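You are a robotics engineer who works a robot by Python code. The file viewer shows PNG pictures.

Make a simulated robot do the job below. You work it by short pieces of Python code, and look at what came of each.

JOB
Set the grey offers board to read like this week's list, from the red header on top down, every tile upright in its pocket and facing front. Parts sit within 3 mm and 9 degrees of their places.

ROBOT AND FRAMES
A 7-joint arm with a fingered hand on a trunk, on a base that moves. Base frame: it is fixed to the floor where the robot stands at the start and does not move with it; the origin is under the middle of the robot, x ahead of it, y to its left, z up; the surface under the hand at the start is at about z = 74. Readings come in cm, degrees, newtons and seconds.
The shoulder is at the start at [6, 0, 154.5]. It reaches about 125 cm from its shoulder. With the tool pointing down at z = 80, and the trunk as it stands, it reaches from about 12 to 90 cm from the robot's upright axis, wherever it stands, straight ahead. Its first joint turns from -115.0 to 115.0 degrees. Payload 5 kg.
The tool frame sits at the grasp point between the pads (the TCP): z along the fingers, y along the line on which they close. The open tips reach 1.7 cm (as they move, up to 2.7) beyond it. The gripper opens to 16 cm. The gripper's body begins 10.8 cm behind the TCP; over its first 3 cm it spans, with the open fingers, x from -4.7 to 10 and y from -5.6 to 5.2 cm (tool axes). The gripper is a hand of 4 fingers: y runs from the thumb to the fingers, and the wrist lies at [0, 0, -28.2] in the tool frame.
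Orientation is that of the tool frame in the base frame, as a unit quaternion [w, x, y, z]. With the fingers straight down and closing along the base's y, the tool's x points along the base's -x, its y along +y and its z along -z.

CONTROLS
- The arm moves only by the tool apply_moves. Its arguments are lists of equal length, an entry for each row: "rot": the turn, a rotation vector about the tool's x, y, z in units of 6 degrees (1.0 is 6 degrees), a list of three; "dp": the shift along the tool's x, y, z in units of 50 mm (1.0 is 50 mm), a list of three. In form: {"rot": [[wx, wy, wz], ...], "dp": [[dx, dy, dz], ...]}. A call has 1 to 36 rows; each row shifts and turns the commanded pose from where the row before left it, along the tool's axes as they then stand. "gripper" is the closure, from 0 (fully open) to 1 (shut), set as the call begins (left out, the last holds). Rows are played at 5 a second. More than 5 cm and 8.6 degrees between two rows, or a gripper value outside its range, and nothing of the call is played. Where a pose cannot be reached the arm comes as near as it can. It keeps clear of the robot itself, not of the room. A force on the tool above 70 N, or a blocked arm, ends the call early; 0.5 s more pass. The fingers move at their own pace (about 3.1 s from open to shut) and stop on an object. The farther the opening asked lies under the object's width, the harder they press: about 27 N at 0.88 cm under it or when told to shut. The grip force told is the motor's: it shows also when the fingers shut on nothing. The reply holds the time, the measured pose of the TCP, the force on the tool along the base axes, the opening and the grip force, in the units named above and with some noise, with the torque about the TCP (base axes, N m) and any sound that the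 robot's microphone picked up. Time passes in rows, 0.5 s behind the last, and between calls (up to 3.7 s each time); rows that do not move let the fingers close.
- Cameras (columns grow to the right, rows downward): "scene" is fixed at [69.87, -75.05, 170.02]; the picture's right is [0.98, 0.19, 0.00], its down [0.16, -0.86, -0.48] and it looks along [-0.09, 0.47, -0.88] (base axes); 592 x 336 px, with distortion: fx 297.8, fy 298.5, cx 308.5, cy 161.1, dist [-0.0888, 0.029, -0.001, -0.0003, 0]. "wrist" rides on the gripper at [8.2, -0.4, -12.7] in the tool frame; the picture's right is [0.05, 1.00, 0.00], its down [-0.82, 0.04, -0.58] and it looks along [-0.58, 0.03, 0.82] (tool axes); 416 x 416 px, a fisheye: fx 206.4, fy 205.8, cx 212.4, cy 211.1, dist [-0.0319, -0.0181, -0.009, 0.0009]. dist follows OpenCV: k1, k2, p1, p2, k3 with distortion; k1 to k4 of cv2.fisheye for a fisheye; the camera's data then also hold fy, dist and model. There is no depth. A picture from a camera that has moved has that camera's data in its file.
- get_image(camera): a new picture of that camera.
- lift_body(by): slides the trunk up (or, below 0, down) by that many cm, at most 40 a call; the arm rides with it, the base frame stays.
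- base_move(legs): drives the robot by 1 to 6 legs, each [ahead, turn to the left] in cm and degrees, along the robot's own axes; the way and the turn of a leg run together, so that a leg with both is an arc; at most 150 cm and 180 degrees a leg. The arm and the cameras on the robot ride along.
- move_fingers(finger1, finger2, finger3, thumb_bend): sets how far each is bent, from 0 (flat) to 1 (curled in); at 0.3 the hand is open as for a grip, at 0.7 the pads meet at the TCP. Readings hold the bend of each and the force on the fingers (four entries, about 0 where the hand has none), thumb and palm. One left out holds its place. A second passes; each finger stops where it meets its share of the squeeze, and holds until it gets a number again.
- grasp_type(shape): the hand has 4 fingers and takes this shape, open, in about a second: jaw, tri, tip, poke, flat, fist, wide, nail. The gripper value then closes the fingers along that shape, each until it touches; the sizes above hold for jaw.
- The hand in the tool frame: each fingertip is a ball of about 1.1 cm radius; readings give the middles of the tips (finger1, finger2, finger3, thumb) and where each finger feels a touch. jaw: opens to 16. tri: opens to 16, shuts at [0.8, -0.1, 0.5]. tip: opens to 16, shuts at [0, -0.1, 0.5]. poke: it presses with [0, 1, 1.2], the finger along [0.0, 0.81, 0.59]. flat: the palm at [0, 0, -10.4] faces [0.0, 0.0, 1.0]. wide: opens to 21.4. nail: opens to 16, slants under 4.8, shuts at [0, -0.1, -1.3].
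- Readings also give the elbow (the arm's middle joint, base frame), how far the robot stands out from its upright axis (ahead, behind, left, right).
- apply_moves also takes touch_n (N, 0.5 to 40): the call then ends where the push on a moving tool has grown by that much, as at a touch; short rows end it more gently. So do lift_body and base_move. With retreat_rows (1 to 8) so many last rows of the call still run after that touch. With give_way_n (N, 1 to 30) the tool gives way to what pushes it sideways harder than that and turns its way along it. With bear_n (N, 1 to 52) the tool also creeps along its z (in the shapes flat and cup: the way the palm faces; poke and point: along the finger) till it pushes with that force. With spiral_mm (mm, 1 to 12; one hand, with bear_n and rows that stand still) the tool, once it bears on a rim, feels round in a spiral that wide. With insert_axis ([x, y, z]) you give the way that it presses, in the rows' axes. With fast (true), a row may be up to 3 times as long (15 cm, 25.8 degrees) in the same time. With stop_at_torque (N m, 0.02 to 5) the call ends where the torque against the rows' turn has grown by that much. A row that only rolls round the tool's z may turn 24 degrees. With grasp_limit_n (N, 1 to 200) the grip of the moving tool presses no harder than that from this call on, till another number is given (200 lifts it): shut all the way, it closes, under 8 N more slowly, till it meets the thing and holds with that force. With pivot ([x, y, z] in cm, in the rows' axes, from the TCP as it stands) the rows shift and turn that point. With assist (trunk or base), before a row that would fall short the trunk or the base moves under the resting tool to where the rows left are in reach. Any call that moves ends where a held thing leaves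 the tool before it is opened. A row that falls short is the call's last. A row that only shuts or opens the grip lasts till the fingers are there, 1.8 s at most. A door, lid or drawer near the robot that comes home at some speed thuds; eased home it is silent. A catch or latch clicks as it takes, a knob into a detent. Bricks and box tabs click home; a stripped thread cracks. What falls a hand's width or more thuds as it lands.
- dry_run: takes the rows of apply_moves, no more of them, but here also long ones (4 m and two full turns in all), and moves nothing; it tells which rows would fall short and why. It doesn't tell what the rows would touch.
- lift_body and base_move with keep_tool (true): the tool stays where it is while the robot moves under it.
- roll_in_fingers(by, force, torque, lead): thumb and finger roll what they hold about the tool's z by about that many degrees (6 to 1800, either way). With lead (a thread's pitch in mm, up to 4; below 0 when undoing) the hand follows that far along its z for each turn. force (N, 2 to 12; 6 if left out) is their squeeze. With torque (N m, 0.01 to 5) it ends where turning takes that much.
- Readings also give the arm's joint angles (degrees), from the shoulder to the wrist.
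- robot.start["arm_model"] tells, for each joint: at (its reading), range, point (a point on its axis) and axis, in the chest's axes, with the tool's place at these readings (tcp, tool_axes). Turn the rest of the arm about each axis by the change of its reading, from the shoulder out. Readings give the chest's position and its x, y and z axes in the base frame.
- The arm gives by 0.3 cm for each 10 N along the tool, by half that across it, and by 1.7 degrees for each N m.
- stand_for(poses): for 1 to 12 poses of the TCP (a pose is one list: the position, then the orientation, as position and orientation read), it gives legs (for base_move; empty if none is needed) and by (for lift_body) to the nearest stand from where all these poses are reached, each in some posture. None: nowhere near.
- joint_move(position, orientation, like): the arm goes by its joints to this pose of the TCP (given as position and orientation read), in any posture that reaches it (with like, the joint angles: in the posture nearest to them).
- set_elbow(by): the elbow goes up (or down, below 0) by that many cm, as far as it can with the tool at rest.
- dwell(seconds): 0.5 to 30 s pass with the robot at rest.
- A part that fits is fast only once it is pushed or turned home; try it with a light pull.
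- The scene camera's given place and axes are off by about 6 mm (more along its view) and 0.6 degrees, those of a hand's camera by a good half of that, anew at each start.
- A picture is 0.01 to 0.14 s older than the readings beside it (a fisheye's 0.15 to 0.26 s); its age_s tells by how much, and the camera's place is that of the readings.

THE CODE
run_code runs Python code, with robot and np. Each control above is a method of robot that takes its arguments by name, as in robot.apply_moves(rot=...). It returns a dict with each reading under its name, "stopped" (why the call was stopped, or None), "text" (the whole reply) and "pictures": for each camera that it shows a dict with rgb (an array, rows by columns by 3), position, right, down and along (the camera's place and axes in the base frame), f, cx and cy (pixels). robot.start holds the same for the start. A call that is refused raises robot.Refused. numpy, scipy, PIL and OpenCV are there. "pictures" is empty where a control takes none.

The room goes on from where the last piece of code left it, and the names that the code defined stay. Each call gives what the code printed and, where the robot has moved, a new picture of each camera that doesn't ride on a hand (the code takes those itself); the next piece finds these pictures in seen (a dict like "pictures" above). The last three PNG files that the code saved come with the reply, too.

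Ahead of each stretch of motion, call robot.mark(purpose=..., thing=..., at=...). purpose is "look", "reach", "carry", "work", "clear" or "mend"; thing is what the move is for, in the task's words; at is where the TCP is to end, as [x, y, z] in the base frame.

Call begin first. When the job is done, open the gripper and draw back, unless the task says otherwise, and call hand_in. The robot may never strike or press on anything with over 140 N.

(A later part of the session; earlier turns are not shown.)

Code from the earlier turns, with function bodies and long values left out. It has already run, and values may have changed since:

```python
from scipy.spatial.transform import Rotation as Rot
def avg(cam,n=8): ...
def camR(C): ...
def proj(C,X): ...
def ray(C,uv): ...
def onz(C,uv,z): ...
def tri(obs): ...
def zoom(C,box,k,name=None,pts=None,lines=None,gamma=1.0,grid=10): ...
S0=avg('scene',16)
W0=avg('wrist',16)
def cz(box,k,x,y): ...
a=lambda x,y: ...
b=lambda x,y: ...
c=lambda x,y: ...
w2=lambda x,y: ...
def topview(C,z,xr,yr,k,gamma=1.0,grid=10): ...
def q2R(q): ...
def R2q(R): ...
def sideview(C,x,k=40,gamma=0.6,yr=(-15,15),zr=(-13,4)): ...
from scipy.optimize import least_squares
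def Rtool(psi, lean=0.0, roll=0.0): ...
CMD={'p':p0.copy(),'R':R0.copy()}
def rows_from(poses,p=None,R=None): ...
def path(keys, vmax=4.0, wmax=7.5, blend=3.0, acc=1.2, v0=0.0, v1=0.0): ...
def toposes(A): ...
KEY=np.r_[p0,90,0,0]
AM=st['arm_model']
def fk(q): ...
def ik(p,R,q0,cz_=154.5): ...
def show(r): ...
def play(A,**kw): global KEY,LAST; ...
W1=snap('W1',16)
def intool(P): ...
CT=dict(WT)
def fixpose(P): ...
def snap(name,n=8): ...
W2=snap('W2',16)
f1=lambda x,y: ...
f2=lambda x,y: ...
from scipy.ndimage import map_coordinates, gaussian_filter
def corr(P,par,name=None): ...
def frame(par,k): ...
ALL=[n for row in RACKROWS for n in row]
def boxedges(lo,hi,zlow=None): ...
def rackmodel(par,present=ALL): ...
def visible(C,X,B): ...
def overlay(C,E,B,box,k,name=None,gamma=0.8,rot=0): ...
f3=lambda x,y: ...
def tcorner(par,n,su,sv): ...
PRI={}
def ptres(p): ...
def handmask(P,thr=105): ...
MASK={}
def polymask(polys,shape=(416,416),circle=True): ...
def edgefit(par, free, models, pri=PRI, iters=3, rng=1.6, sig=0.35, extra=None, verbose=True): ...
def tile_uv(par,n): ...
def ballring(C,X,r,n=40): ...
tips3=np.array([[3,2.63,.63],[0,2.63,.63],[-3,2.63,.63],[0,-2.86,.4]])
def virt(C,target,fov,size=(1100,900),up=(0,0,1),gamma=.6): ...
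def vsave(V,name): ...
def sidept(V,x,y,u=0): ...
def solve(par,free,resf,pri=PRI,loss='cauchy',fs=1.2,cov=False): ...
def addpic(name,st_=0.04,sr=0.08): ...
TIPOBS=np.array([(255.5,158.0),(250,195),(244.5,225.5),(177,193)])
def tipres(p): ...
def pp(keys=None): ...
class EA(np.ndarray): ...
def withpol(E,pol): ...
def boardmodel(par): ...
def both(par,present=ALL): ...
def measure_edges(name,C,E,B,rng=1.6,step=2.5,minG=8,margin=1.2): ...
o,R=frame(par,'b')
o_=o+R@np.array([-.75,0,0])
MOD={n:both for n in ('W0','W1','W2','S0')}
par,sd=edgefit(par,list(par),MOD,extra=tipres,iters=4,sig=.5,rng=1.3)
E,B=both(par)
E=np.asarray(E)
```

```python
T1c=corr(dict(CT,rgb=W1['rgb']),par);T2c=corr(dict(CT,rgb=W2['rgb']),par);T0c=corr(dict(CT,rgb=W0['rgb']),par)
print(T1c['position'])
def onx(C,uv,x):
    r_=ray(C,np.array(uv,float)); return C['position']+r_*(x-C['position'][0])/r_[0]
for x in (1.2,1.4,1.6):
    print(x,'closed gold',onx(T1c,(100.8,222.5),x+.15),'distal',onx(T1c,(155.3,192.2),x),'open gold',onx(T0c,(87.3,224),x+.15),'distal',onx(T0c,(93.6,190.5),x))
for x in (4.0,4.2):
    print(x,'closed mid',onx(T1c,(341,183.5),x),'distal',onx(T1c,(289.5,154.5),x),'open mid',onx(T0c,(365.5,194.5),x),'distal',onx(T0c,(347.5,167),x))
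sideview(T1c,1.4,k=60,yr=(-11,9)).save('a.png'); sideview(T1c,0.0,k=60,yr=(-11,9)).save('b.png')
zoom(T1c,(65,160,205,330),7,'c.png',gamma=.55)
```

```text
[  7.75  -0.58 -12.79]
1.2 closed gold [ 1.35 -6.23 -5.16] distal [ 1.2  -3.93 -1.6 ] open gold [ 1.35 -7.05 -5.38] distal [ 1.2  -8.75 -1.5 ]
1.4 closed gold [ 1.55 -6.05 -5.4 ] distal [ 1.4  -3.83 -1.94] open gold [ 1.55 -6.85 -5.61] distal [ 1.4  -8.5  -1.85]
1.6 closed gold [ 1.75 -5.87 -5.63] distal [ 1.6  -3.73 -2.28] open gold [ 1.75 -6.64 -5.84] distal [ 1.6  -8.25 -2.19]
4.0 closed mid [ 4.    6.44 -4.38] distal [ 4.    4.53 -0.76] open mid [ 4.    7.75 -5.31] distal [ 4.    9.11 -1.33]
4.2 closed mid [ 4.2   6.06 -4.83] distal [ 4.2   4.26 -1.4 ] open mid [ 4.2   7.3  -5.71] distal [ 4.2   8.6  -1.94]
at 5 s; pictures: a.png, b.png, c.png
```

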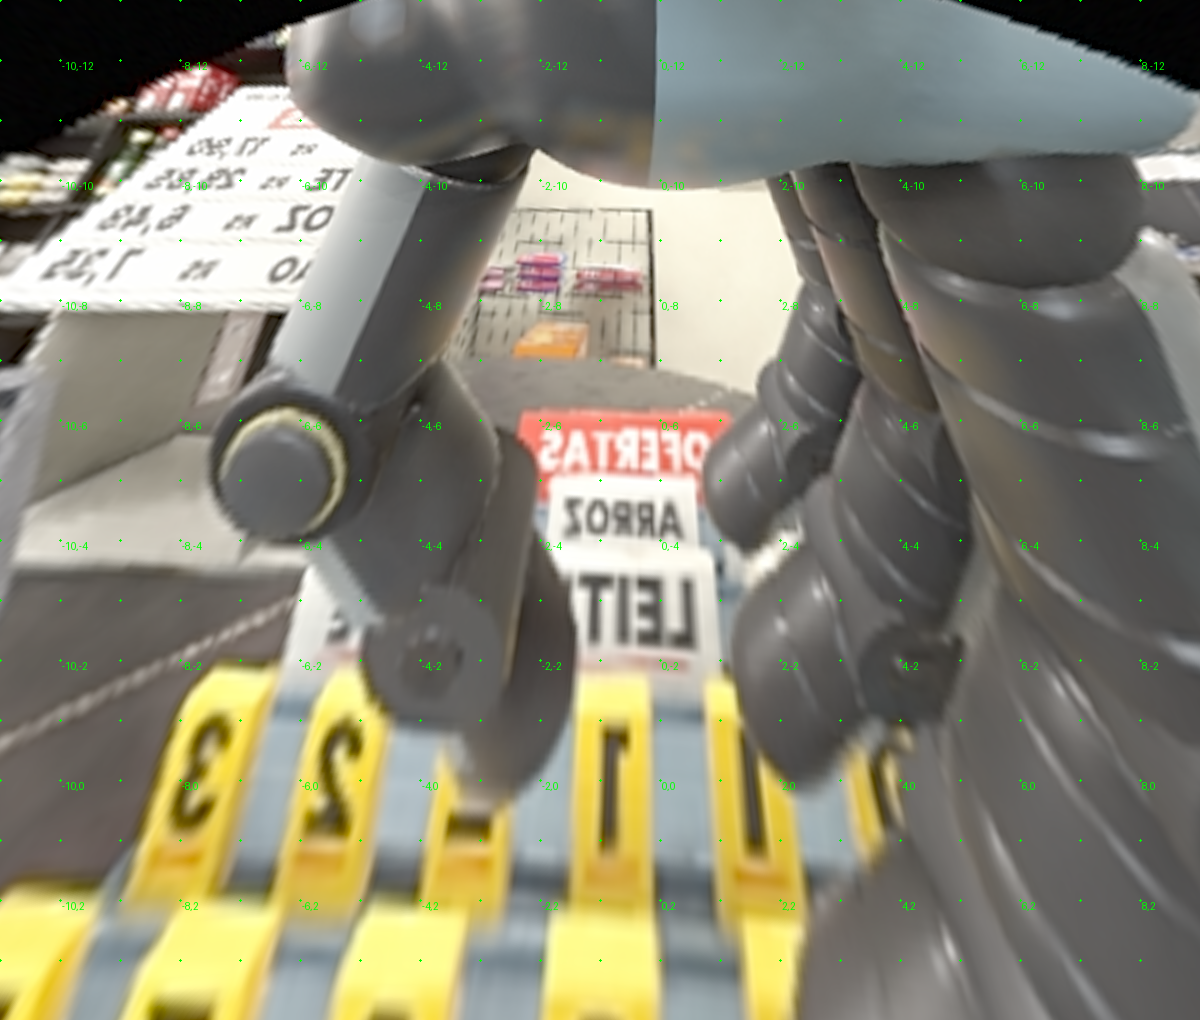

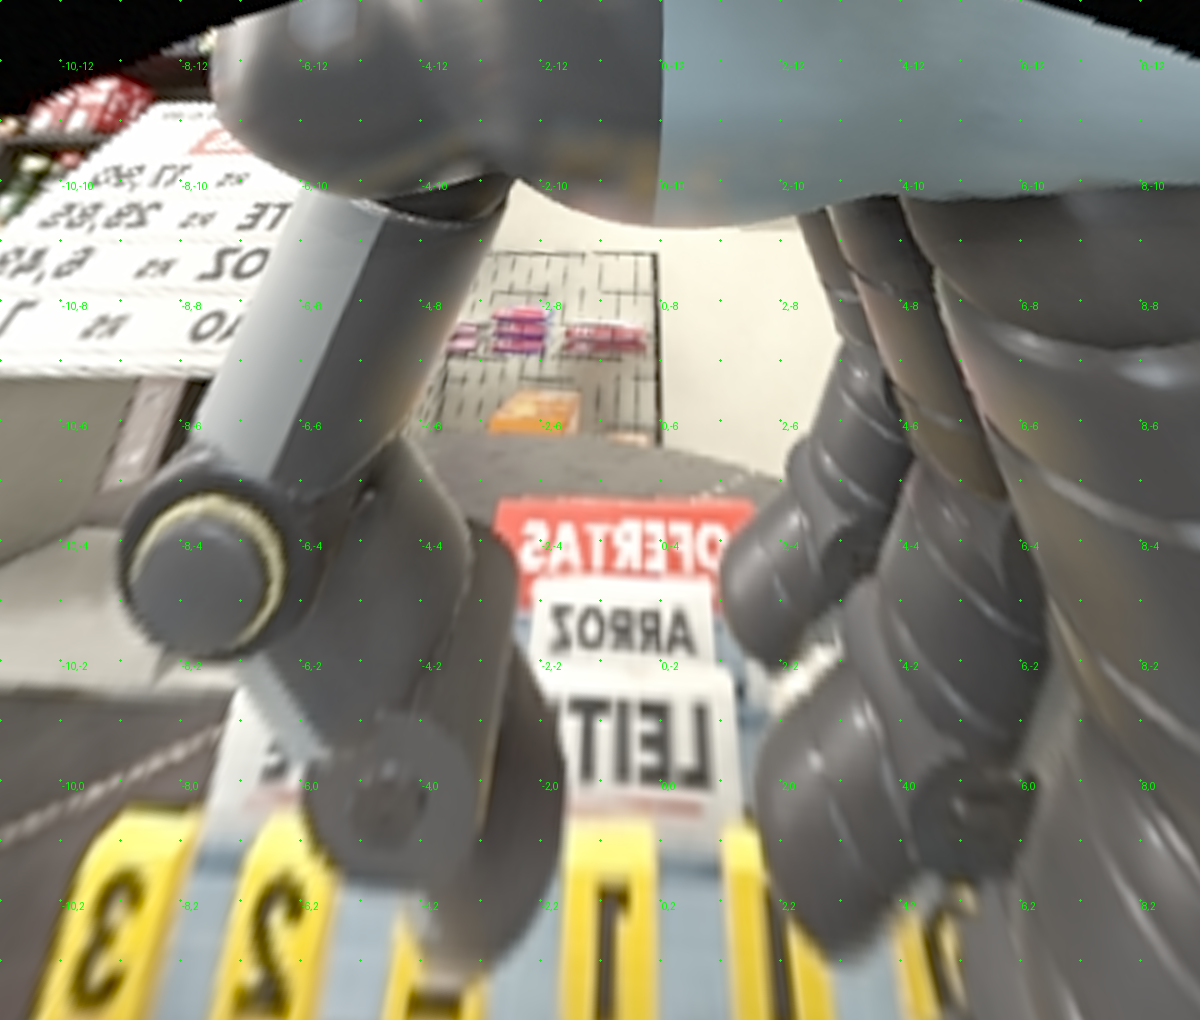

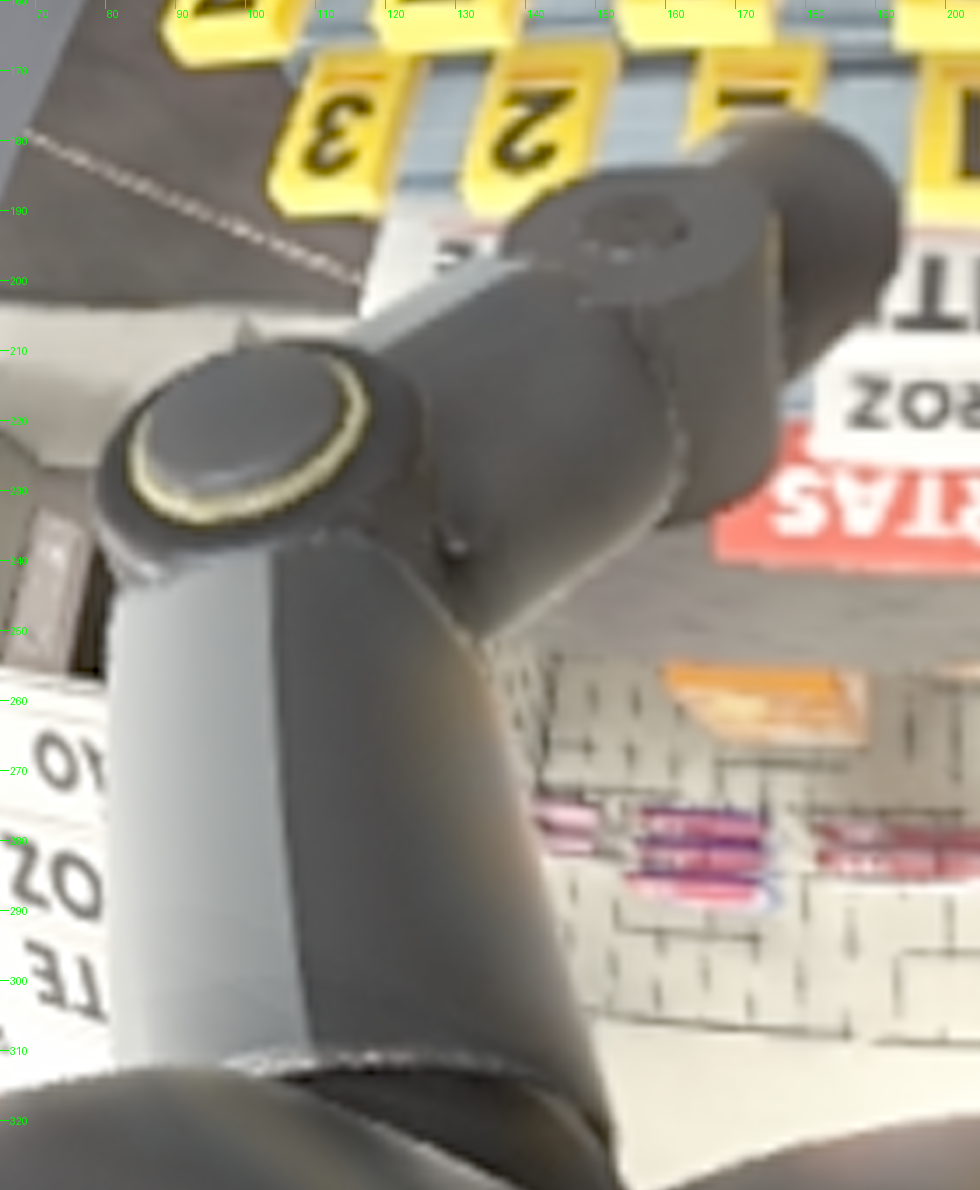

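```python
SC=corr(S0,par);C0=corr(W0,par,'W0');C1=corr(W1,par,'W1');C2=corr(W2,par,'W2')
l=lambda x,y:cz((335,10),6,x,y)
LL,e=tri([(SC,l(58,538)),(C0,c(487,945))]);print(LL,e)
LR,e=tri([(SC,l(577,1123)),(C2,f2(1150,542)),(C1,np.array([60,733])/3)]);print(LR,e)
d=(LR-LL)/np.linalg.norm(LR-LL);print(np.linalg.norm(LR-LL),d)
def onplane(C,uv,P,n): r_=ray(C,uv);return C['position']+r_*((P-C['position'])@n)/(r_@n)
TL=onplane(SC,l(372,43),LL,d);TR=onplane(SC,l(1102,667),LR,d);print(TL,TR,TL-LL,TR-LR)
o,R=frame(par,'r');print('rack frame',(LL-o)@R,(TL-o)@R)
o,R=frame(par,'b');print('board frame',(LL-o)@R,(LR-o)@R,(TL-o)@R,(TR-o)@R)
```

```text
[69.74 -8.56 90.56] [0.04, 0.08]
[ 99.   -38.81  90.45] [0.44, 1.17, 1.15]
42.088868435530294 [ 0.7  -0.72 -0.  ]
[ 80.42   1.68 116.76] [108.73 -29.5  117.88] [10.68 10.24 26.21] [ 9.72  9.31 27.42]
rack frame [20.96 29.4  90.56] [ 21.04  44.2  116.76]
board frame [13.85 20.94 90.56] [46.98 -5.01 90.45] [ 23.02  32.55 116.76] [ 55.34   5.55 117.88]
at 5 s; pictures: none, as the robot has not moved
```

```python
def caps(P,r,n=5):
    out=[]
    for A_,B_ in zip(P[:-1],P[1:]):
        for t in np.linspace(0,1,n): out.append([*(np.array(A_)*(1-t)+np.array(B_)*t),r])
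    return out
def handspheres(w):
    ws=[1.2,3.2,16]; f=lambda *v:float(np.interp(w,ws,v))
    th=[(0,-3.3,-11.3),(0,f(-5.74,-6.15,-6.95),f(-5.1,-5.3,-5.5)),(0,f(-3.13,-3.9,-8.6),-1.8),(0,f(-1.86,-2.86,-9.2),.4)]
    S_={'thumb':caps(th,1.27,9)}
    for nm,x in (('f1',3),('f2',0),('f3',-3)):
        S_[nm]=caps([(x,3.3,-10.8),(x,f(5.9,6.3,7.6),f(-4.4,-4.55,-5.4)),(x,f(3.6,4.45,8.9),f(-1.,-1.,-1.5)),(x,f(1.65,2.63,9.0),.62)],1.1,7)
    S_['palm']=[[x,y,z,2] for x in (-3,0,3) for y in (-3.7,0,3.7) for z in (-12.4,-15.5)]
    S_['cam']=[[x,y,z,1.5] for x in (6.5,8.7) for y in (-2,-.4,1.2) for z in (-12.3,-14.5,-17)]
    S_['wrist']=[[0,0,z,6] for z in (-19,-23,-27,-31)]
    return {k:np.array(v,float) for k,v in S_.items()}
PLAN=[('HDR',0,'h'),('CAFE',1,'w'),('1b',1,0),('7b',1,1),('9c',1,2),('0b',1,3),('AZEITE',2,'w'),('2b',2,0),('9b',2,1),('8b',2,2),('5a',2,3),('ARROZ',3,'w'),('6b',3,1),('4',3,2),('9a',3,3),('FEIJAO',4,'w'),('7a',4,1),('3',4,2),('5b',4,3)]
PLACED={}
def tsize(n): return np.array([20.,1.2,6.]) if n=='HDR' else np.array([11.,1.2,5.]) if len(n)>2 else np.array([3.,1.2,5.])
def pocket(par,k,j):
    u=(par['bh0']+par['bh1'])/2 if j=='h' else (par['bw0']+par['bw1'])/2 if j=='w' else par[f'bd{j}']
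    return np.array([u,-k*par['bp'],par['bz']-k*par['br']])
def obstacles(skip=()):
    O={}; o,R=frame(par,'r')
    for n in ALL:
        if n in PLACED or n in skip: continue
        u,v,wd,zt=tile_uv(par,n); O[n]=(o,R,np.array([u-wd/2,v-.6,74]),np.array([u+wd/2,v+.6,zt]))
    O['rack']=(o,R,np.array([-20,-3.5,60]),np.array([20,40.4,par['zr']]))
    for i,b_ in enumerate(boardmodel(par)[1]): O[f'board{i}']=b_
    o,R=frame(par,'b')
    for n,(k,j) in PLACED.items():
        if n in skip: continue
        P=pocket(par,k,j);s_=tsize(n);O['P'+n]=(o,R,P-s_*[.5,.5,0],P+s_*[.5,.5,1])
    ex=(LR-LL)/np.linalg.norm(LR-LL);ey=TL-LL;ey=ey-ex*(ey@ex);ey/=np.linalg.norm(ey)
    O['list']=(LL,np.array([ex,ey,np.cross(ex,ey)]).T,np.array([0,0,-1.5]),np.array([42.1,30.5,0]))
    eh=np.cross([0,0,1],ex);O['liststand']=(LL*[1,1,0],np.array([ex,eh,[0,0,1]]).T,np.array([6,-.5,70]),np.array([36,18,91]))
    return O
def boxdist(X,box):
    o,R,lo,hi=box;q=(X-o)@R;d=np.maximum(lo-q,q-hi);return np.linalg.norm(np.maximum(d,0),axis=-1)+np.minimum(d.max(-1),0)
def clearance(A,w,skip=(),held=None,top=5,sub=3,start=None):
    A=np.array([KEY if start is None else start]+list(A)); t=np.linspace(0,len(A)-1,(len(A)-1)*sub+1); A=np.stack([np.interp(t,np.arange(len(A)),A[:,j]) for j in range(6)],1)
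    H=handspheres(w)
    if held is not None: H['tile']=np.c_[held,np.zeros(len(held))]
    P=toposes(A);O=obstacles(skip);res=[]
    for hn,S_ in H.items():
        X=np.array([p+S_[:,:3]@R.T for p,R in P])
        for on,box in O.items():
            d=(boxdist(X,box)-S_[:,3]).min(1);i=d.argmin();res.append((round(float(d[i]),2),hn,on,round(float(t[i]),1)))
    res.sort();return res[:top]
def rackpt(u,v,z): o,R=frame(par,'r');return o+R@np.array([u,v,z])
def boardpt(u,v,z): o,R=frame(par,'b');return o+R@np.array([u,v,z])
PSR=lambda:par['ra']-90;PSB=lambda:par['ba']-90
g=rackpt(0,par['v5'],104);print(g)
A=path([KEY,[*g,PSR(),0,-3.5]],wmax=8.3,acc=1.5);print(len(A));print(clearance(A,3.2))
rot,dp=rows_from(toposes(A));print(robot.dry_run(rot=rot,dp=dp)['text'])
for k in ([*boardpt(29.7,-20,81),PSB(),0,5],[*boardpt(29.7,-5.6,89),PSB(),0,5],[*rackpt(-16.5,6.5,80),PSR(),0,-3.5],[*rackpt(-11,0,80),PSR(),0,-3.5],[*rackpt(-11,0,90),PSR(),0,-3.5]):
  for cz_ in (140,136): print(cz_,np.array(k),*ik(np.array(k[:3]),Rtool(*k[3:]),np.array([0,50,0,110,0,20,120.]),cz_))
```

```text
[ 59.75  10.95 104.  ]
34
[(11.66, 'cam', 'list', 34.0), (12.86, 'f1', '5b', 0.0), (12.92, 'f1', '1a', 0.0), (13.23, 'f1', '6a', 0.0), (13.29, 'f1', '1b', 0.0)]
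every row is in reach
fingertips at the last pose, as now bent (base frame): [[59.9, 7.0, 103.5], [57.8, 9.1, 103.5], [55.7, 11.3, 103.5], [61.8, 13.0, 103.5]]
140 [ 79.83 -51.29  81.   -97.88   0.     5.  ] [36.45 99.89  1.8  18.53  2.88 64.01 59.83] 0.012409435553018676
136 [ 79.83 -51.29  81.   -97.88   0.     5.  ] [36.8  92.    2.48 30.22  2.17 60.22 59.92] 0.004691573528545445
140 [ 81.8  -37.03  89.   -97.88   0.     5.  ] [29.68 77.41  4.32 57.91  0.62 46.49 68.78] 0.001564384690805239
136 [ 81.8  -37.03  89.   -97.88   0.     5.  ] [29.71 73.57  4.26 60.66  0.79 47.58 68.89] 0.0014604867287158483
140 [  27.22    2.39   80.   -135.89    0.     -3.5 ] [ -4.36  78.67   3.01 142.54   8.27 -38.76 134.57] 0.0011970389724464366
136 [  27.22    2.39   80.   -135.89    0.     -3.5 ] [ -4.66  73.43   3.04 146.67   8.36 -37.62 134.97] 0.0012201444176215698
140 [  26.38   -6.08   80.   -135.89    0.     -3.5 ] [  9.87  79.12  -1.77 142.98   1.73 -40.06 124.35] 0.0012022657850159857
136 [  26.38   -6.08   80.   -135.89    0.     -3.5 ] [ 10.    73.91  -1.82 147.     1.78 -38.79 123.99] 0.0948264453372305
140 [  26.38   -6.08   90.   -135.89    0.     -3.5 ] [ 11.24  64.67  -1.   147.     4.93 -25.48 119.95] 3.7085712815437297
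136 [  26.38   -6.08   90.   -135.89    0.     -3.5 ] [ 11.02  57.89  -1.24 147.     7.17 -16.06 117.56] 5.667412972697441
at 5 s; pictures: scene
```

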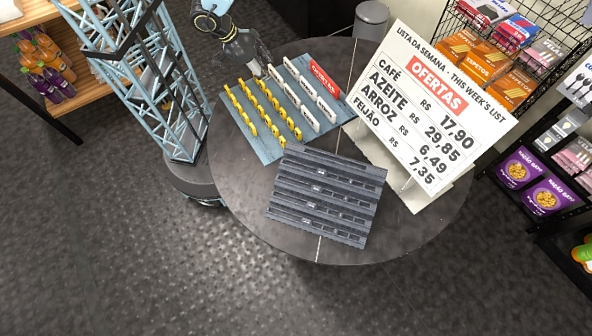

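```python
q_=np.array(AM['at'],float)
def swd(j4):
    q=q_.copy();q[3]=j4;P=fk(q)[2];return np.linalg.norm(P[5]-P[1])
print([(j,round(swd(j),1)) for j in (2,10,20,25,30,140,143,147)])
dmin,dmax=swd(144),swd(22)
def wristpt(k): return np.array(k[:3])-28.2*Rtool(*k[3:])[:,2]
for lean in (0,6,12):
  print('lean',lean)
  for n,k,j in PLAN:
    u,v,wd,zt=tile_uv(par,n);Wp=wristpt([*rackpt(u,v,zt+7),PSR(),lean,-3.5]);h=np.hypot(Wp[0]-6,Wp[1]);lo=Wp[2]+np.sqrt(max(dmin**2-h*h,0))
    P=pocket(par,k,j);Wp=wristpt([*boardpt(P[0],P[1]-.8,P[2]+5.4),PSB(),lean,5.5]);h=np.hypot(Wp[0]-6,Wp[1]);hi=Wp[2]+np.sqrt(max(dmax**2-h*h,0))
    print(f'  {n}:{lo:.0f}-{hi:.0f}',end='')
  print()
```

```text
[(2, np.float64(96.1)), (10, np.float64(96.4)), (20, np.float64(96.0)), (25, np.float64(95.6)), (30, np.float64(95.0)), (140, np.float64(41.1)), (143, np.float64(38.8)), (147, np.float64(35.7))]
lean 0
  HDR:116-183  CAFE:115-188  1b:115-178  7b:115-174  9c:124-167  0b:137-161  AZEITE:115-183  2b:115-173  9b:136-168  8b:146-161  5a:143-154  ARROZ:115-178  6b:115-162  4:146-155  9a:142-147  FEIJAO:126-173  7a:115-156  3:115-147  5b:138-139
lean 6
  HDR:116-186  CAFE:115-190  1b:126-181  7b:115-177  9c:131-171  0b:139-165  AZEITE:115-186  2b:115-176  9b:139-172  8b:147-166  5a:144-160  ARROZ:115-181  6b:123-166  4:147-159  9a:144-153  FEIJAO:129-175  7a:115-160  3:115-153  5b:141-146
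lean 12
  HDR:115-188  CAFE:114-192  1b:131-183  7b:114-180  9c:136-174  0b:140-169  AZEITE:114-187  2b:114-178  9b:142-175  8b:148-169  5a:145-164  ARROZ:114-182  6b:130-169  4:147-163  9a:146-158  FEIJAO:131-177  7a:114-163  3:114-157  5b:142-151
at 5 s; pictures: none, as the robot has not moved
```

```python
g=rackpt(0,par['v5'],86.5)
A=path([KEY,[*rackpt(0,par['v5']-4,93),PSR()+45,-3,-3],[*g,PSR(),0,-3.5]],wmax=8.4,acc=1.5,blend=15);print(len(A));print(clearance(A,3.2))
rot,dp=rows_from(toposes(A));t_=robot.dry_run(rot=rot,dp=dp)['text'];print(t_)
if t_.startswith('every'):
    robot.mark(purpose='reach',thing='red header tile',at=rackpt(0,par['v5'],80).tolist())
    r=play(A)
    W3=snap('W3',12)
    MASK['W3']=MASK['W1'];addpic('W3')
    E,B=both(par);E=np.asarray(E)
    overlay(corr(W3,par,'W3'),E,B,(0,0,416,416),3,'a.png')
```

```text
33
[(4.22, 'thumb', 'HDR', 33.0), (4.43, 'f1', 'HDR', 33.0), (4.43, 'f2', 'HDR', 33.0), (4.43, 'f3', 'HDR', 33.0), (6.64, 'f1', 'ARROZ', 33.0)]
every row is in reach
fingertips at the last pose, as now bent (base frame): [[59.9, 7.0, 86.0], [57.8, 9.1, 86.0], [55.7, 11.3, 86.0], [61.8, 13.1, 85.9]]
t 12.0 stop None p [59.84, 11.11, 86.45] F [0.2, -0.4, 0.1] T [0.03, 0.02, -0.04] w 3.24 gf 0.0
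   j [17.4, 87.5, 33.7, 98.9, 85.2, -36.8, 37.4] ff [0.1, 0.0, 0.1, 0.1, 0.0, 0.0] chest [0.05, -0.02, 154.55] xyh [0.18, -0.5, -0.1]
   tips [[3.05, 2.67, 0.64], [0.02, 2.61, 0.66], [-2.99, 2.61, 0.71], [0.03, -2.91, 0.43]] bend [0.62, 0.62, 0.62, 0.62]
   !! joints allow a turn about the tool's z of: [140.0, -210.0]
   err [ 0.09  0.16 -0.05] [ 0.06  0.11 -0.06]
at 12 s; pictures: scene, a.png
```

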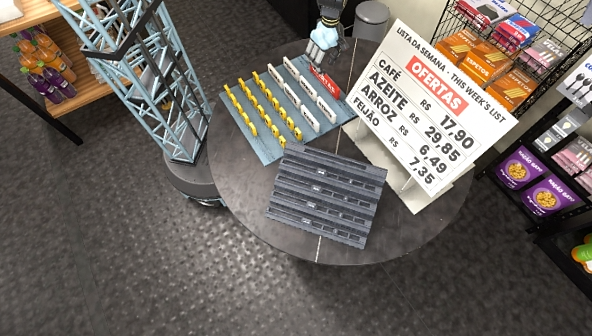

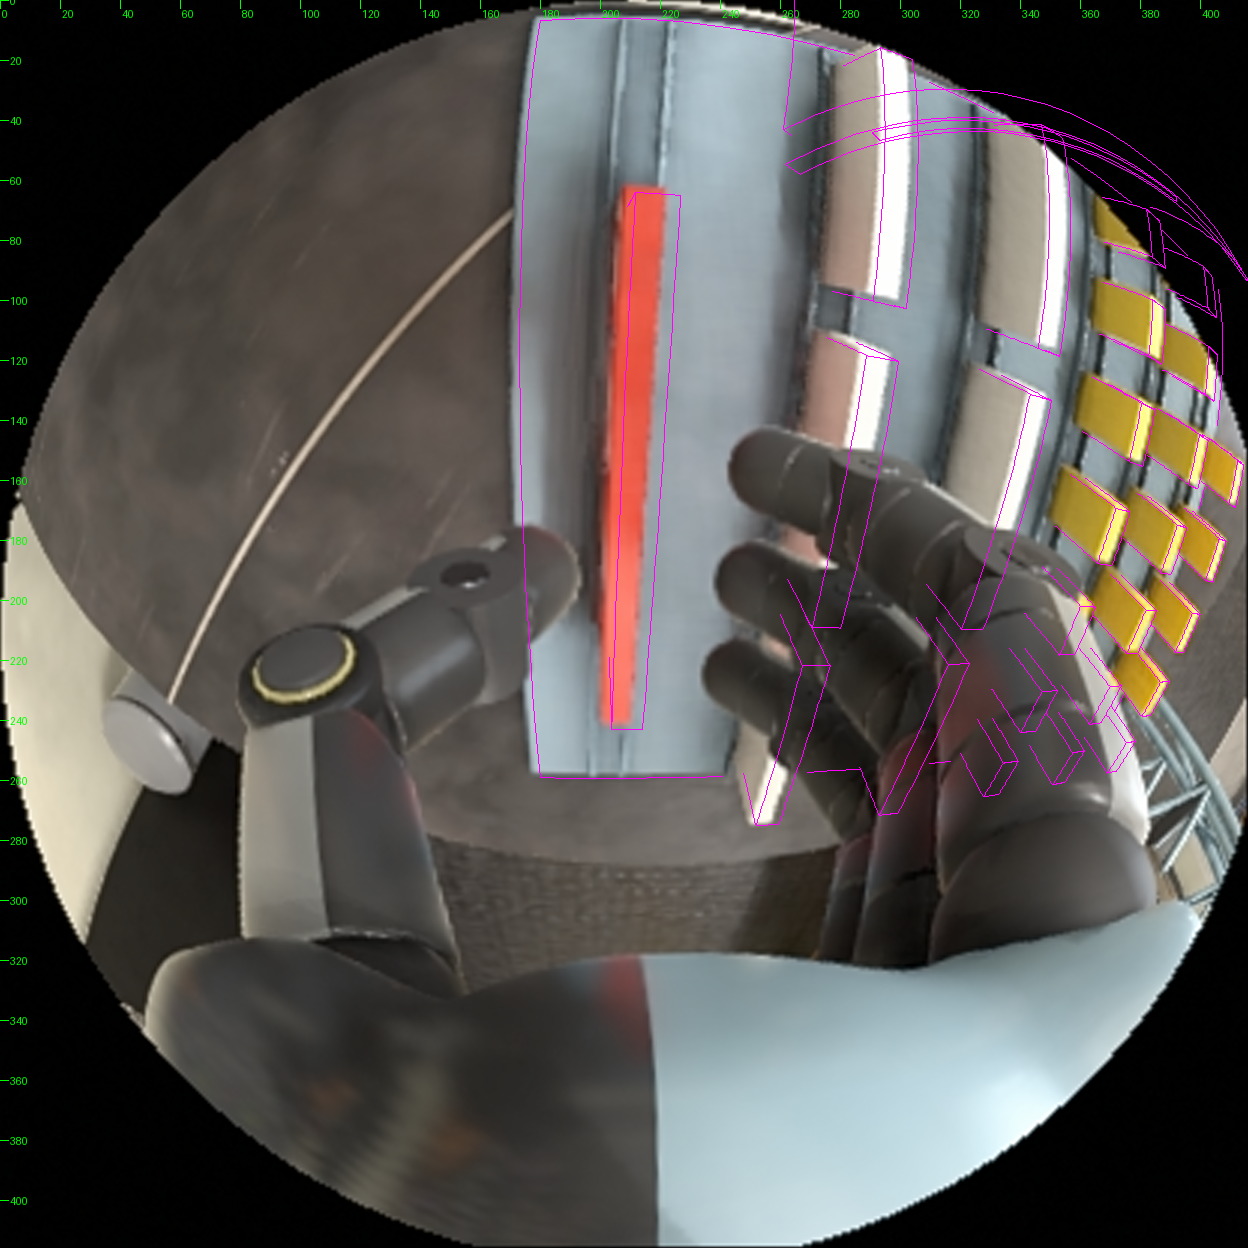

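```python
def lockpic(name,model,rngs=(5,3,1.6)):
    global par
    ks=[f'{name}.{a_}{c_}' for a_ in 'tr' for c_ in 'xyz']; pri=dict(PRI)
    for k in ks: pri[k]=(0,.3)
    for rg in rngs: par,_=edgefit(par,ks,{name:model},pri=pri,iters=2,rng=rg,sig=.4*rg,verbose=False)
    print(name,[round(par[k],2) for k in ks])
lockpic('W3',rackmodel)
MOD['W3']=rackmodel
par,sd=edgefit(par,list(par),MOD,extra=tipres,iters=4,sig=.5,rng=1.3)
pp();print(tipres(par)[:8]*1.6)
E,B=rackmodel(par)
overlay(corr(W3,par,'W3'),E,B,(150,0,416,290),4.5,'a.png')
```

```text
W3 [0.42, 0.13, 0.16, 0.24, 0.07, 0.28]
{'W0': (814, 0.15), 'W1': (724, 0.29), 'W2': (867, 0.26), 'S0': (809, 0.15), 'W3': (404, 0.29)}
stx=0.19(0.21) sty=0.27(0.16) stz=0.38(0.21) srx=0.53(0.08) sry=0.00(0.11) srz=0.10(0.09) wtx=-0.09(0.04) wty=0.44(0.05) wtz=0.36(0.07) wrx=-0.17(0.06) wry=0.44(0.08) wrz=0.04(0.06) rx=34.15(0.04) ry=-13.81(0.05) ra=-46.10(0.08) dp=5.49(0.01) wp=12.99(0.02) t=1.25(0.01) wd=3.03(0.01) ww=11.03(0.03) wh=19.96(0.06) zt=79.73(0.06) zth=80.69(0.07) zr=74.67(0.07) ru0=-19.98(0.05) ru1=19.96(0.04) rv0=-3.48(0.03) rv1=40.37(0.07) ztw=79.71(0.06) v1=6.48(0.01) v2=12.96(0.02) v3=20.45(0.03) v4=27.91(0.04) v5=35.92(0.06) bx=53.23(0.05) by=-27.31(0.06) ba=-8.08(0.09) bp=4.80(0.01) br=2.59(0.01) bz=85.61(0.07) bh=1.27(0.02) brw=1.20(0.01) bpw=0.69(0.01) bl=33.50(0.08) bh0=6.69(0.09) bh1=26.85(0.16) bw0=0.89(0.06) bw1=12.05(0.06) bd0=17.34(0.05) bd1=21.09(0.06) bd2=25.94(0.08) bd3=29.72(0.08) bdl=1.57(0.02) ztab=74.20(0.01) W0.tx=-0.01(0.04) W0.rx=0.06(0.06) W0.ty=0.06(0.04) W0.ry=-0.00(0.05) W0.tz=-0.03(0.03) W0.rz=0.02(0.05) W1.tx=0.01(0.03) W1.rx=-0.02(0.06) W1.ty=0.04(0.03) W1.ry=0.10(0.05) W1.tz=-0.01(0.03) W1.rz=-0.10(0.05) W2.tx=0.00(0.03) W2.rx=-0.13(0.06) W2.ty=-0.09(0.03) W2.ry=-0.03(0.05) W2.tz=0.05(0.03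) W2.rz=-0.01(0.05) W3.tx=0.03(0.04) W3.rx=0.08(0.06) W3.ty=0.02(0.03) W3.ry=-0.05(0.06) W3.tz=0.01(0.04) W3.rz=0.09(0.05)
[-0.51 -0.6  -0.65 -0.32 -0.48  0.15 -1.47  0.1 ]
at 12 s; pictures: a.png
```

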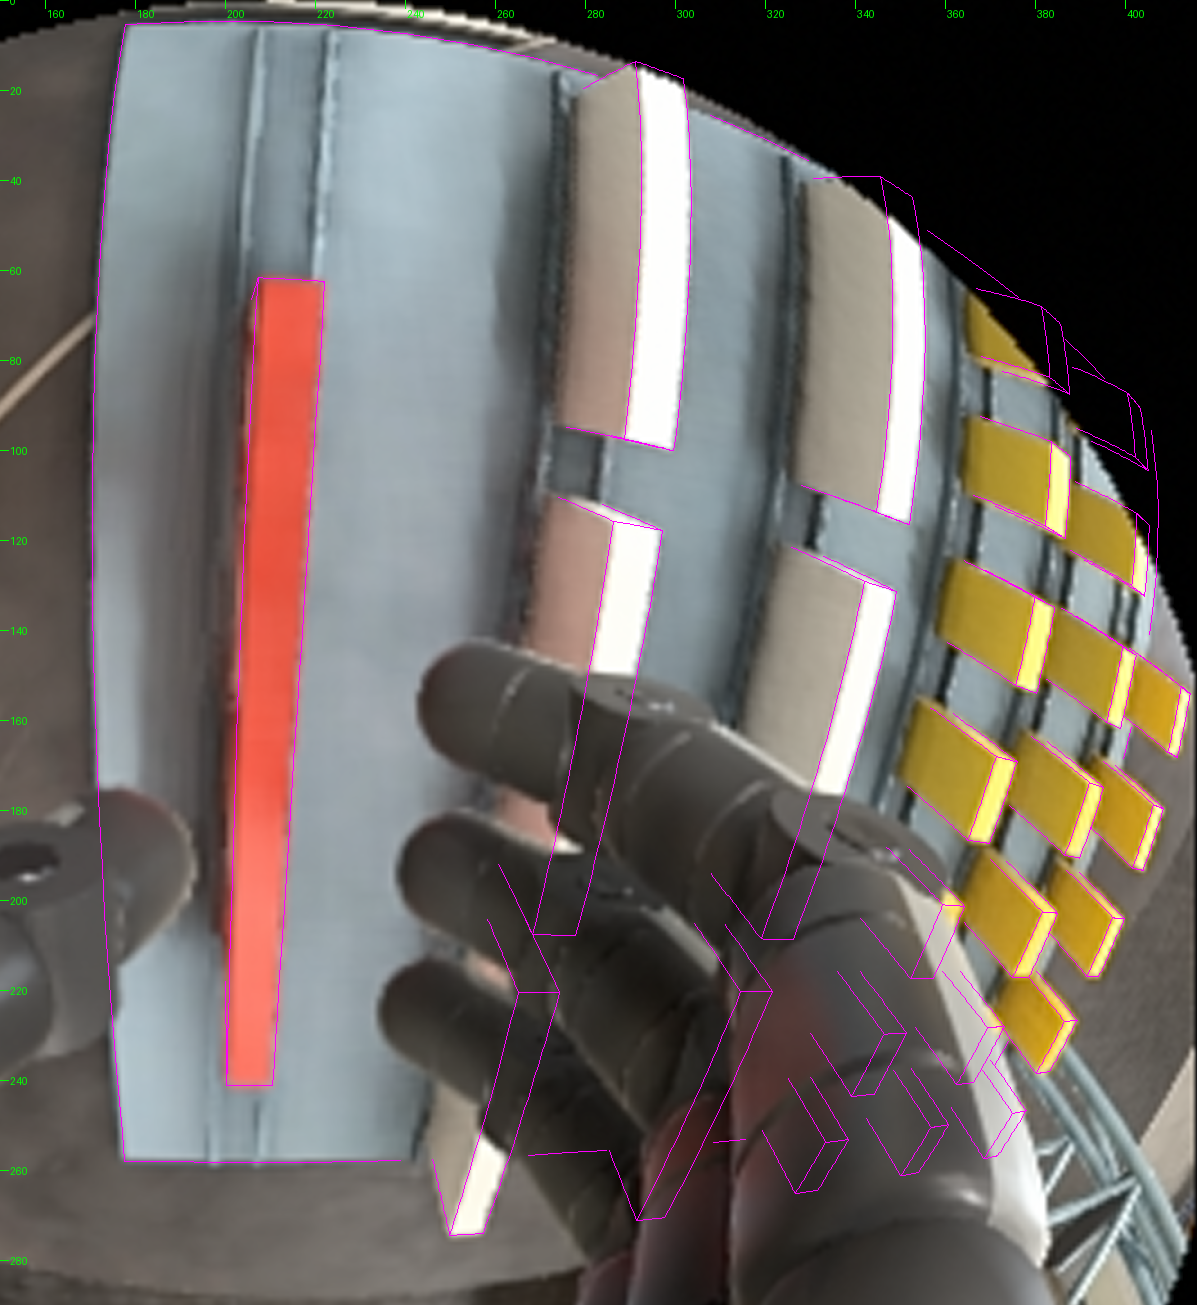

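```python
print('settled err',W3['tp']-CMD['p'],np.degrees(Rot.from_matrix(W3['tR']@CMD['R'].T).as_rotvec()))
clos=lambda w_:float(np.clip(1-w_/16.,0,1))
def hold(n=1,**kw): return play([KEY.copy() for i in range(n)],**kw)
G=np.r_[rackpt(0,35.95,79.75),PSR(),0,-3.5]
A=path([KEY,G],vmax=2.5,acc=.9);print(len(A),clearance(A,3.2))
r=play(A)
r=hold(1,gripper=clos(0.6),grasp_limit_n=15)
W4=snap('W4',8);print('settled err',W4['tp']-CMD['p'],np.degrees(Rot.from_matrix(W4['tR']@CMD['R'].T).as_rotvec()))
E,B=rackmodel(par)
overlay(corr(W4,par),E,B,(0,0,416,416),3,'a.png')
```

```text
settled err [0.2  0.09 0.05] [ 0.15 -0.05 -0.02]
6 [(0.91, 'thumb', 'HDR', 4.0), (0.93, 'f1', 'HDR', 6.0), (0.93, 'f2', 'HDR', 6.0), (0.93, 'f3', 'HDR', 6.0), (2.23, 'f1', 'ARROZ', 6.0)]
t 13.6 stop None p [60.0, 11.33, 79.81] F [0.4, -0.5, -0.4] T [-0.01, 0.04, 0.01] w 3.24 gf 0.0
   j [15.8, 94.2, 32.3, 91.4, 84.0, -35.4, 35.9] ff [0.0, 0.0, 0.1, 0.0, 0.0, 0.0] chest [0.03, -0.06, 154.39] xyh [0.18, -0.5, -0.1]
   tips [[3.05, 2.67, 0.64], [0.02, 2.61, 0.66], [-2.99, 2.61, 0.71], [0.03, -2.91, 0.43]] bend [0.62, 0.62, 0.62, 0.62]
   !! joints allow a turn about the tool's z of: [140.0, -210.0]
   err [-0.05  0.21  0.06] [0.11 0.22 0.3 ]
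t 14.9 stop None p [59.99, 11.31, 79.78] F [0.9, 0.2, 0.3] T [0.01, 0.0, 0.02] w 0.89 gf 12.0
   j [15.8, 94.2, 32.3, 91.4, 83.9, -35.4, 35.9] ff [3.5, 3.5, 3.5, 0.1, 10.5, 0.0] chest [0.02, -0.05, 154.39] xyh [0.18, -0.5, -0.1]
   tips [[3.04, 1.4, 0.55], [0.04, 1.46, 0.62], [-2.96, 1.38, 0.58], [-0.02, -1.73, 0.41]] bend [0.68, 0.68, 0.68, 0.68]
   !! mean force: [0.03, -0.04, 0.13]
   !! touch: [[2.94, 0.57, 0.65], [-0.01, 0.63, 0.68], [-2.97, 0.47, 0.55], [-0.02, -0.69, 0.43]]
   !! joints allow a turn about the tool's z of: [140.0, -210.0]
   err [-0.06  0.19  0.03] [0.06 0.11 0.3 ]
settled err [0.08 0.2  0.05] [ 0.25 -0.07  0.4 ]
at 15 s; pictures: scene, a.png
```

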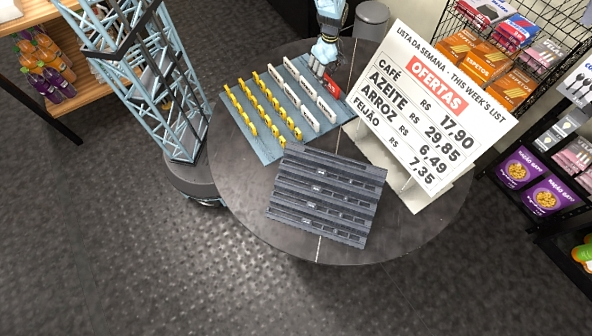

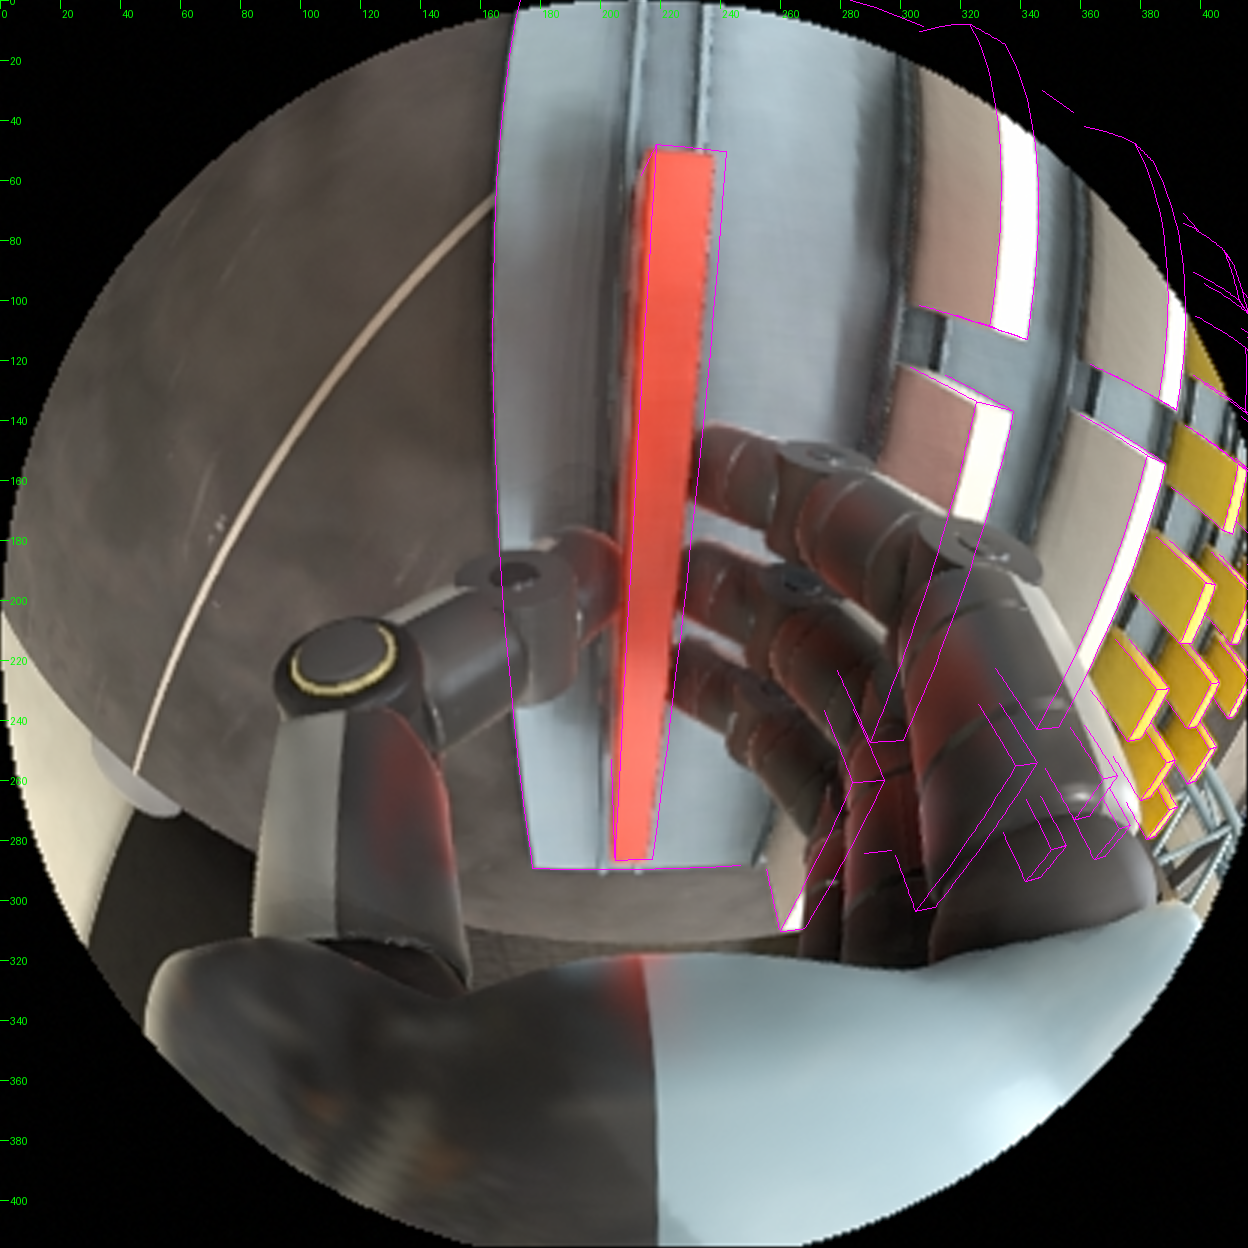

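```python
def tilepts(n,Th):
    s_=tsize(n);xs=np.linspace(-s_[0]/2,s_[0]/2,max(2,int(s_[0]/1.5)+1))
    Q=np.array([[x,y,z] for x in xs for y in (-.6,.6) for z in np.linspace(0,s_[2],4)]); return Th[0]+Q@Th[1].T
# tile frame: origin top centre, x along the row, y to its front, z down
def nominal_inhand(n,P,du=0):
    u,v,wd,zt=tile_uv(par,n);Rt=Rtool(PSR());pt=rackpt(u,v,zt)
    t=P['tR'].T@(pt-P['tp']);R=P['tR'].T@Rt
    rv=Rot.from_matrix(R).as_rotvec();rv[0]=np.radians(3.5);rv[2]=0;R=Rot.from_rotvec(rv).as_matrix()
    t[1]=-.07+(.5-t[2])*np.tan(np.radians(3.5));return t,R
TH=nominal_inhand('HDR',W4);print(TH[0],np.degrees(Rot.from_matrix(TH[1]).as_rotvec()),TH[0]+TH[1]@[0,0,6])
def key_from(p,R):
    s=least_squares(lambda a_:Rot.from_matrix(Rtool(*a_)@R.T).as_rotvec(),[np.degrees(np.arctan2(R[1,1],R[0,1])),0,0]);return np.r_[p,s.x]
def placekey(n,k,j,Th,h,tilt=0.,dv=0.,du=0.):
    # tool pose that puts the tile's bottom centre h above the pocket floor, leaning forward by tilt
    Pk=pocket(par,k,j);pb=boardpt(Pk[0]+du,Pk[1]+dv,Pk[2]+h);Rt=Rtool(PSB(),0,tilt);pt=pb-Rt[:,2]*tsize(n)[2]
    R=Rt@Th[1].T;return key_from(pt-R@Th[0],R)
HV=placekey('HDR',0,'h',TH,2.6);print(HV)
up=KEY+[0,0,8,0,0,0]
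A=path([KEY,up,[53,-10,95,-122,0,-3.5],[57,-25,97,-103,0,-3.5],HV+[0,0,2.5,0,0,0],HV],vmax=3.6,acc=.9,blend=[5,9,7,2]);print(len(A),clearance(A,1.2,skip=['HDR'],held=tilepts('HDR',TH),top=8))
rot,dp=rows_from(toposes(A));t_=robot.dry_run(rot=rot,dp=dp)['text'];print(t_)
```

```text
[ 0.08  0.01 -0.88] [3.5  0.12 0.  ] [ 0.1  -0.35  5.11]
[ 69.74 -29.69  93.34 -98.08  -0.12  -3.5 ]
21 [(-0.06, 'tile', 'rack', 0.0), (1.33, 'tile', 'board1', 21.0), (2.6, 'tile', 'board0', 21.0), (2.91, 'f1', 'ARROZ', 0.0), (2.91, 'f2', 'ARROZ', 0.0), (2.91, 'f3', 'ARROZ', 0.0), (3.3, 'thumb', 'rack', 0.0), (3.47, 'f1', 'rack', 0.0)]
every row is in reach
fingertips at the last pose, as now bent (base frame): [[72.5, -31.4, 92.8], [69.6, -31.0, 92.8], [66.6, -30.6, 92.8], [70.0, -28.0, 92.8]]
at 15 s; pictures: scene
```

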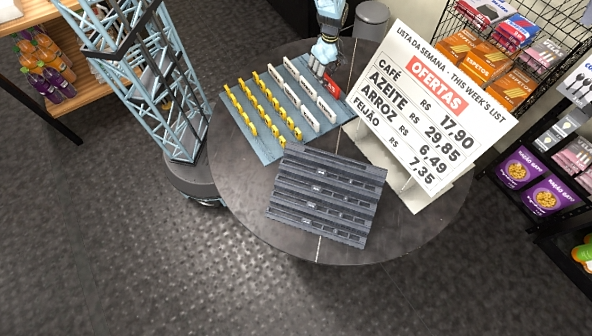

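```python
print([x for x in clearance(A,1.2,skip=['HDR'],held=tilepts('HDR',TH),top=60) if x[2] in('list','liststand','ARROZ','AZEITE')][:6])
robot.mark(purpose='carry',thing='red header tile to the top pocket',at=(HV[:3]-[0,0,2.6]).tolist())
r=play(A)
W5=snap('W5',12);print('settled err',W5['tp']-CMD['p'],np.degrees(Rot.from_matrix(W5['tR']@CMD['R'].T).as_rotvec()))
def tileedges(n,p,R):
    s_=tsize(n);E=np.array(boxedges((-s_[0]/2,-.6,0),(s_[0]/2,.6,0),s_[2])+boxedges((-s_[0]/2,-.6,0),(s_[0]/2,.6,s_[2])))
    return p+E@R.T,[(p,R,np.array([-s_[0]/2,-.6,0]),np.array([s_[0]/2,.6,s_[2]]))]
E,B=boardmodel(par);E=np.asarray(E);Et,Bt=tileedges('HDR',W5['tp']+W5['tR']@TH[0],W5['tR']@TH[1])
overlay(corr(W5,par),np.r_[E,Et],B+Bt,(0,0,416,416),3,'a.png')
zoom(W5,(0,0,416,416),3,'b.png',grid=20)
```

```text
[(2.91, 'f1', 'ARROZ', 0.0), (2.91, 'f2', 'ARROZ', 0.0), (2.91, 'f3', 'ARROZ', 0.0), (4.91, 'f1', 'AZEITE', 0.0), (4.93, 'tile', 'ARROZ', 5.3), (5.24, 'tile', 'AZEITE', 5.7)]
t 19.5 stop None p [69.73, -29.66, 93.24] F [-0.3, 0.0, -1.5] T [0.0, -0.02, -0.03] w 0.94 gf 11.6
   j [45.4, 81.3, 31.5, 84.0, 109.7, -36.6, -57.1] ff [2.9, 2.6, 2.8, 0.0, 8.2, 0.0] chest [0.02, -0.07, 154.37] xyh [0.18, -0.5, -0.1]
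   tips [[3.04, 1.4, 0.55], [0.04, 1.46, 0.62], [-2.96, 1.38, 0.58], [-0.06, -1.77, 0.36]] bend [0.68, 0.68, 0.68, 0.67]
   !! touch: [[3.05, 0.59, 0.55], [0.05, 0.51, 0.6], [-3.0, 0.5, 0.64], [-0.02, -0.73, 0.4]]
   !! joints allow a turn about the tool's z of: [260.0, -120.0]
   err [-0.01  0.03 -0.1 ] [ 0.04 -0.03 -0.06]
settled err [ 0.13  0.31 -0.04] [ 0.24  0.06 -0.14]
at 20 s; pictures: scene, a.png, b.png
```

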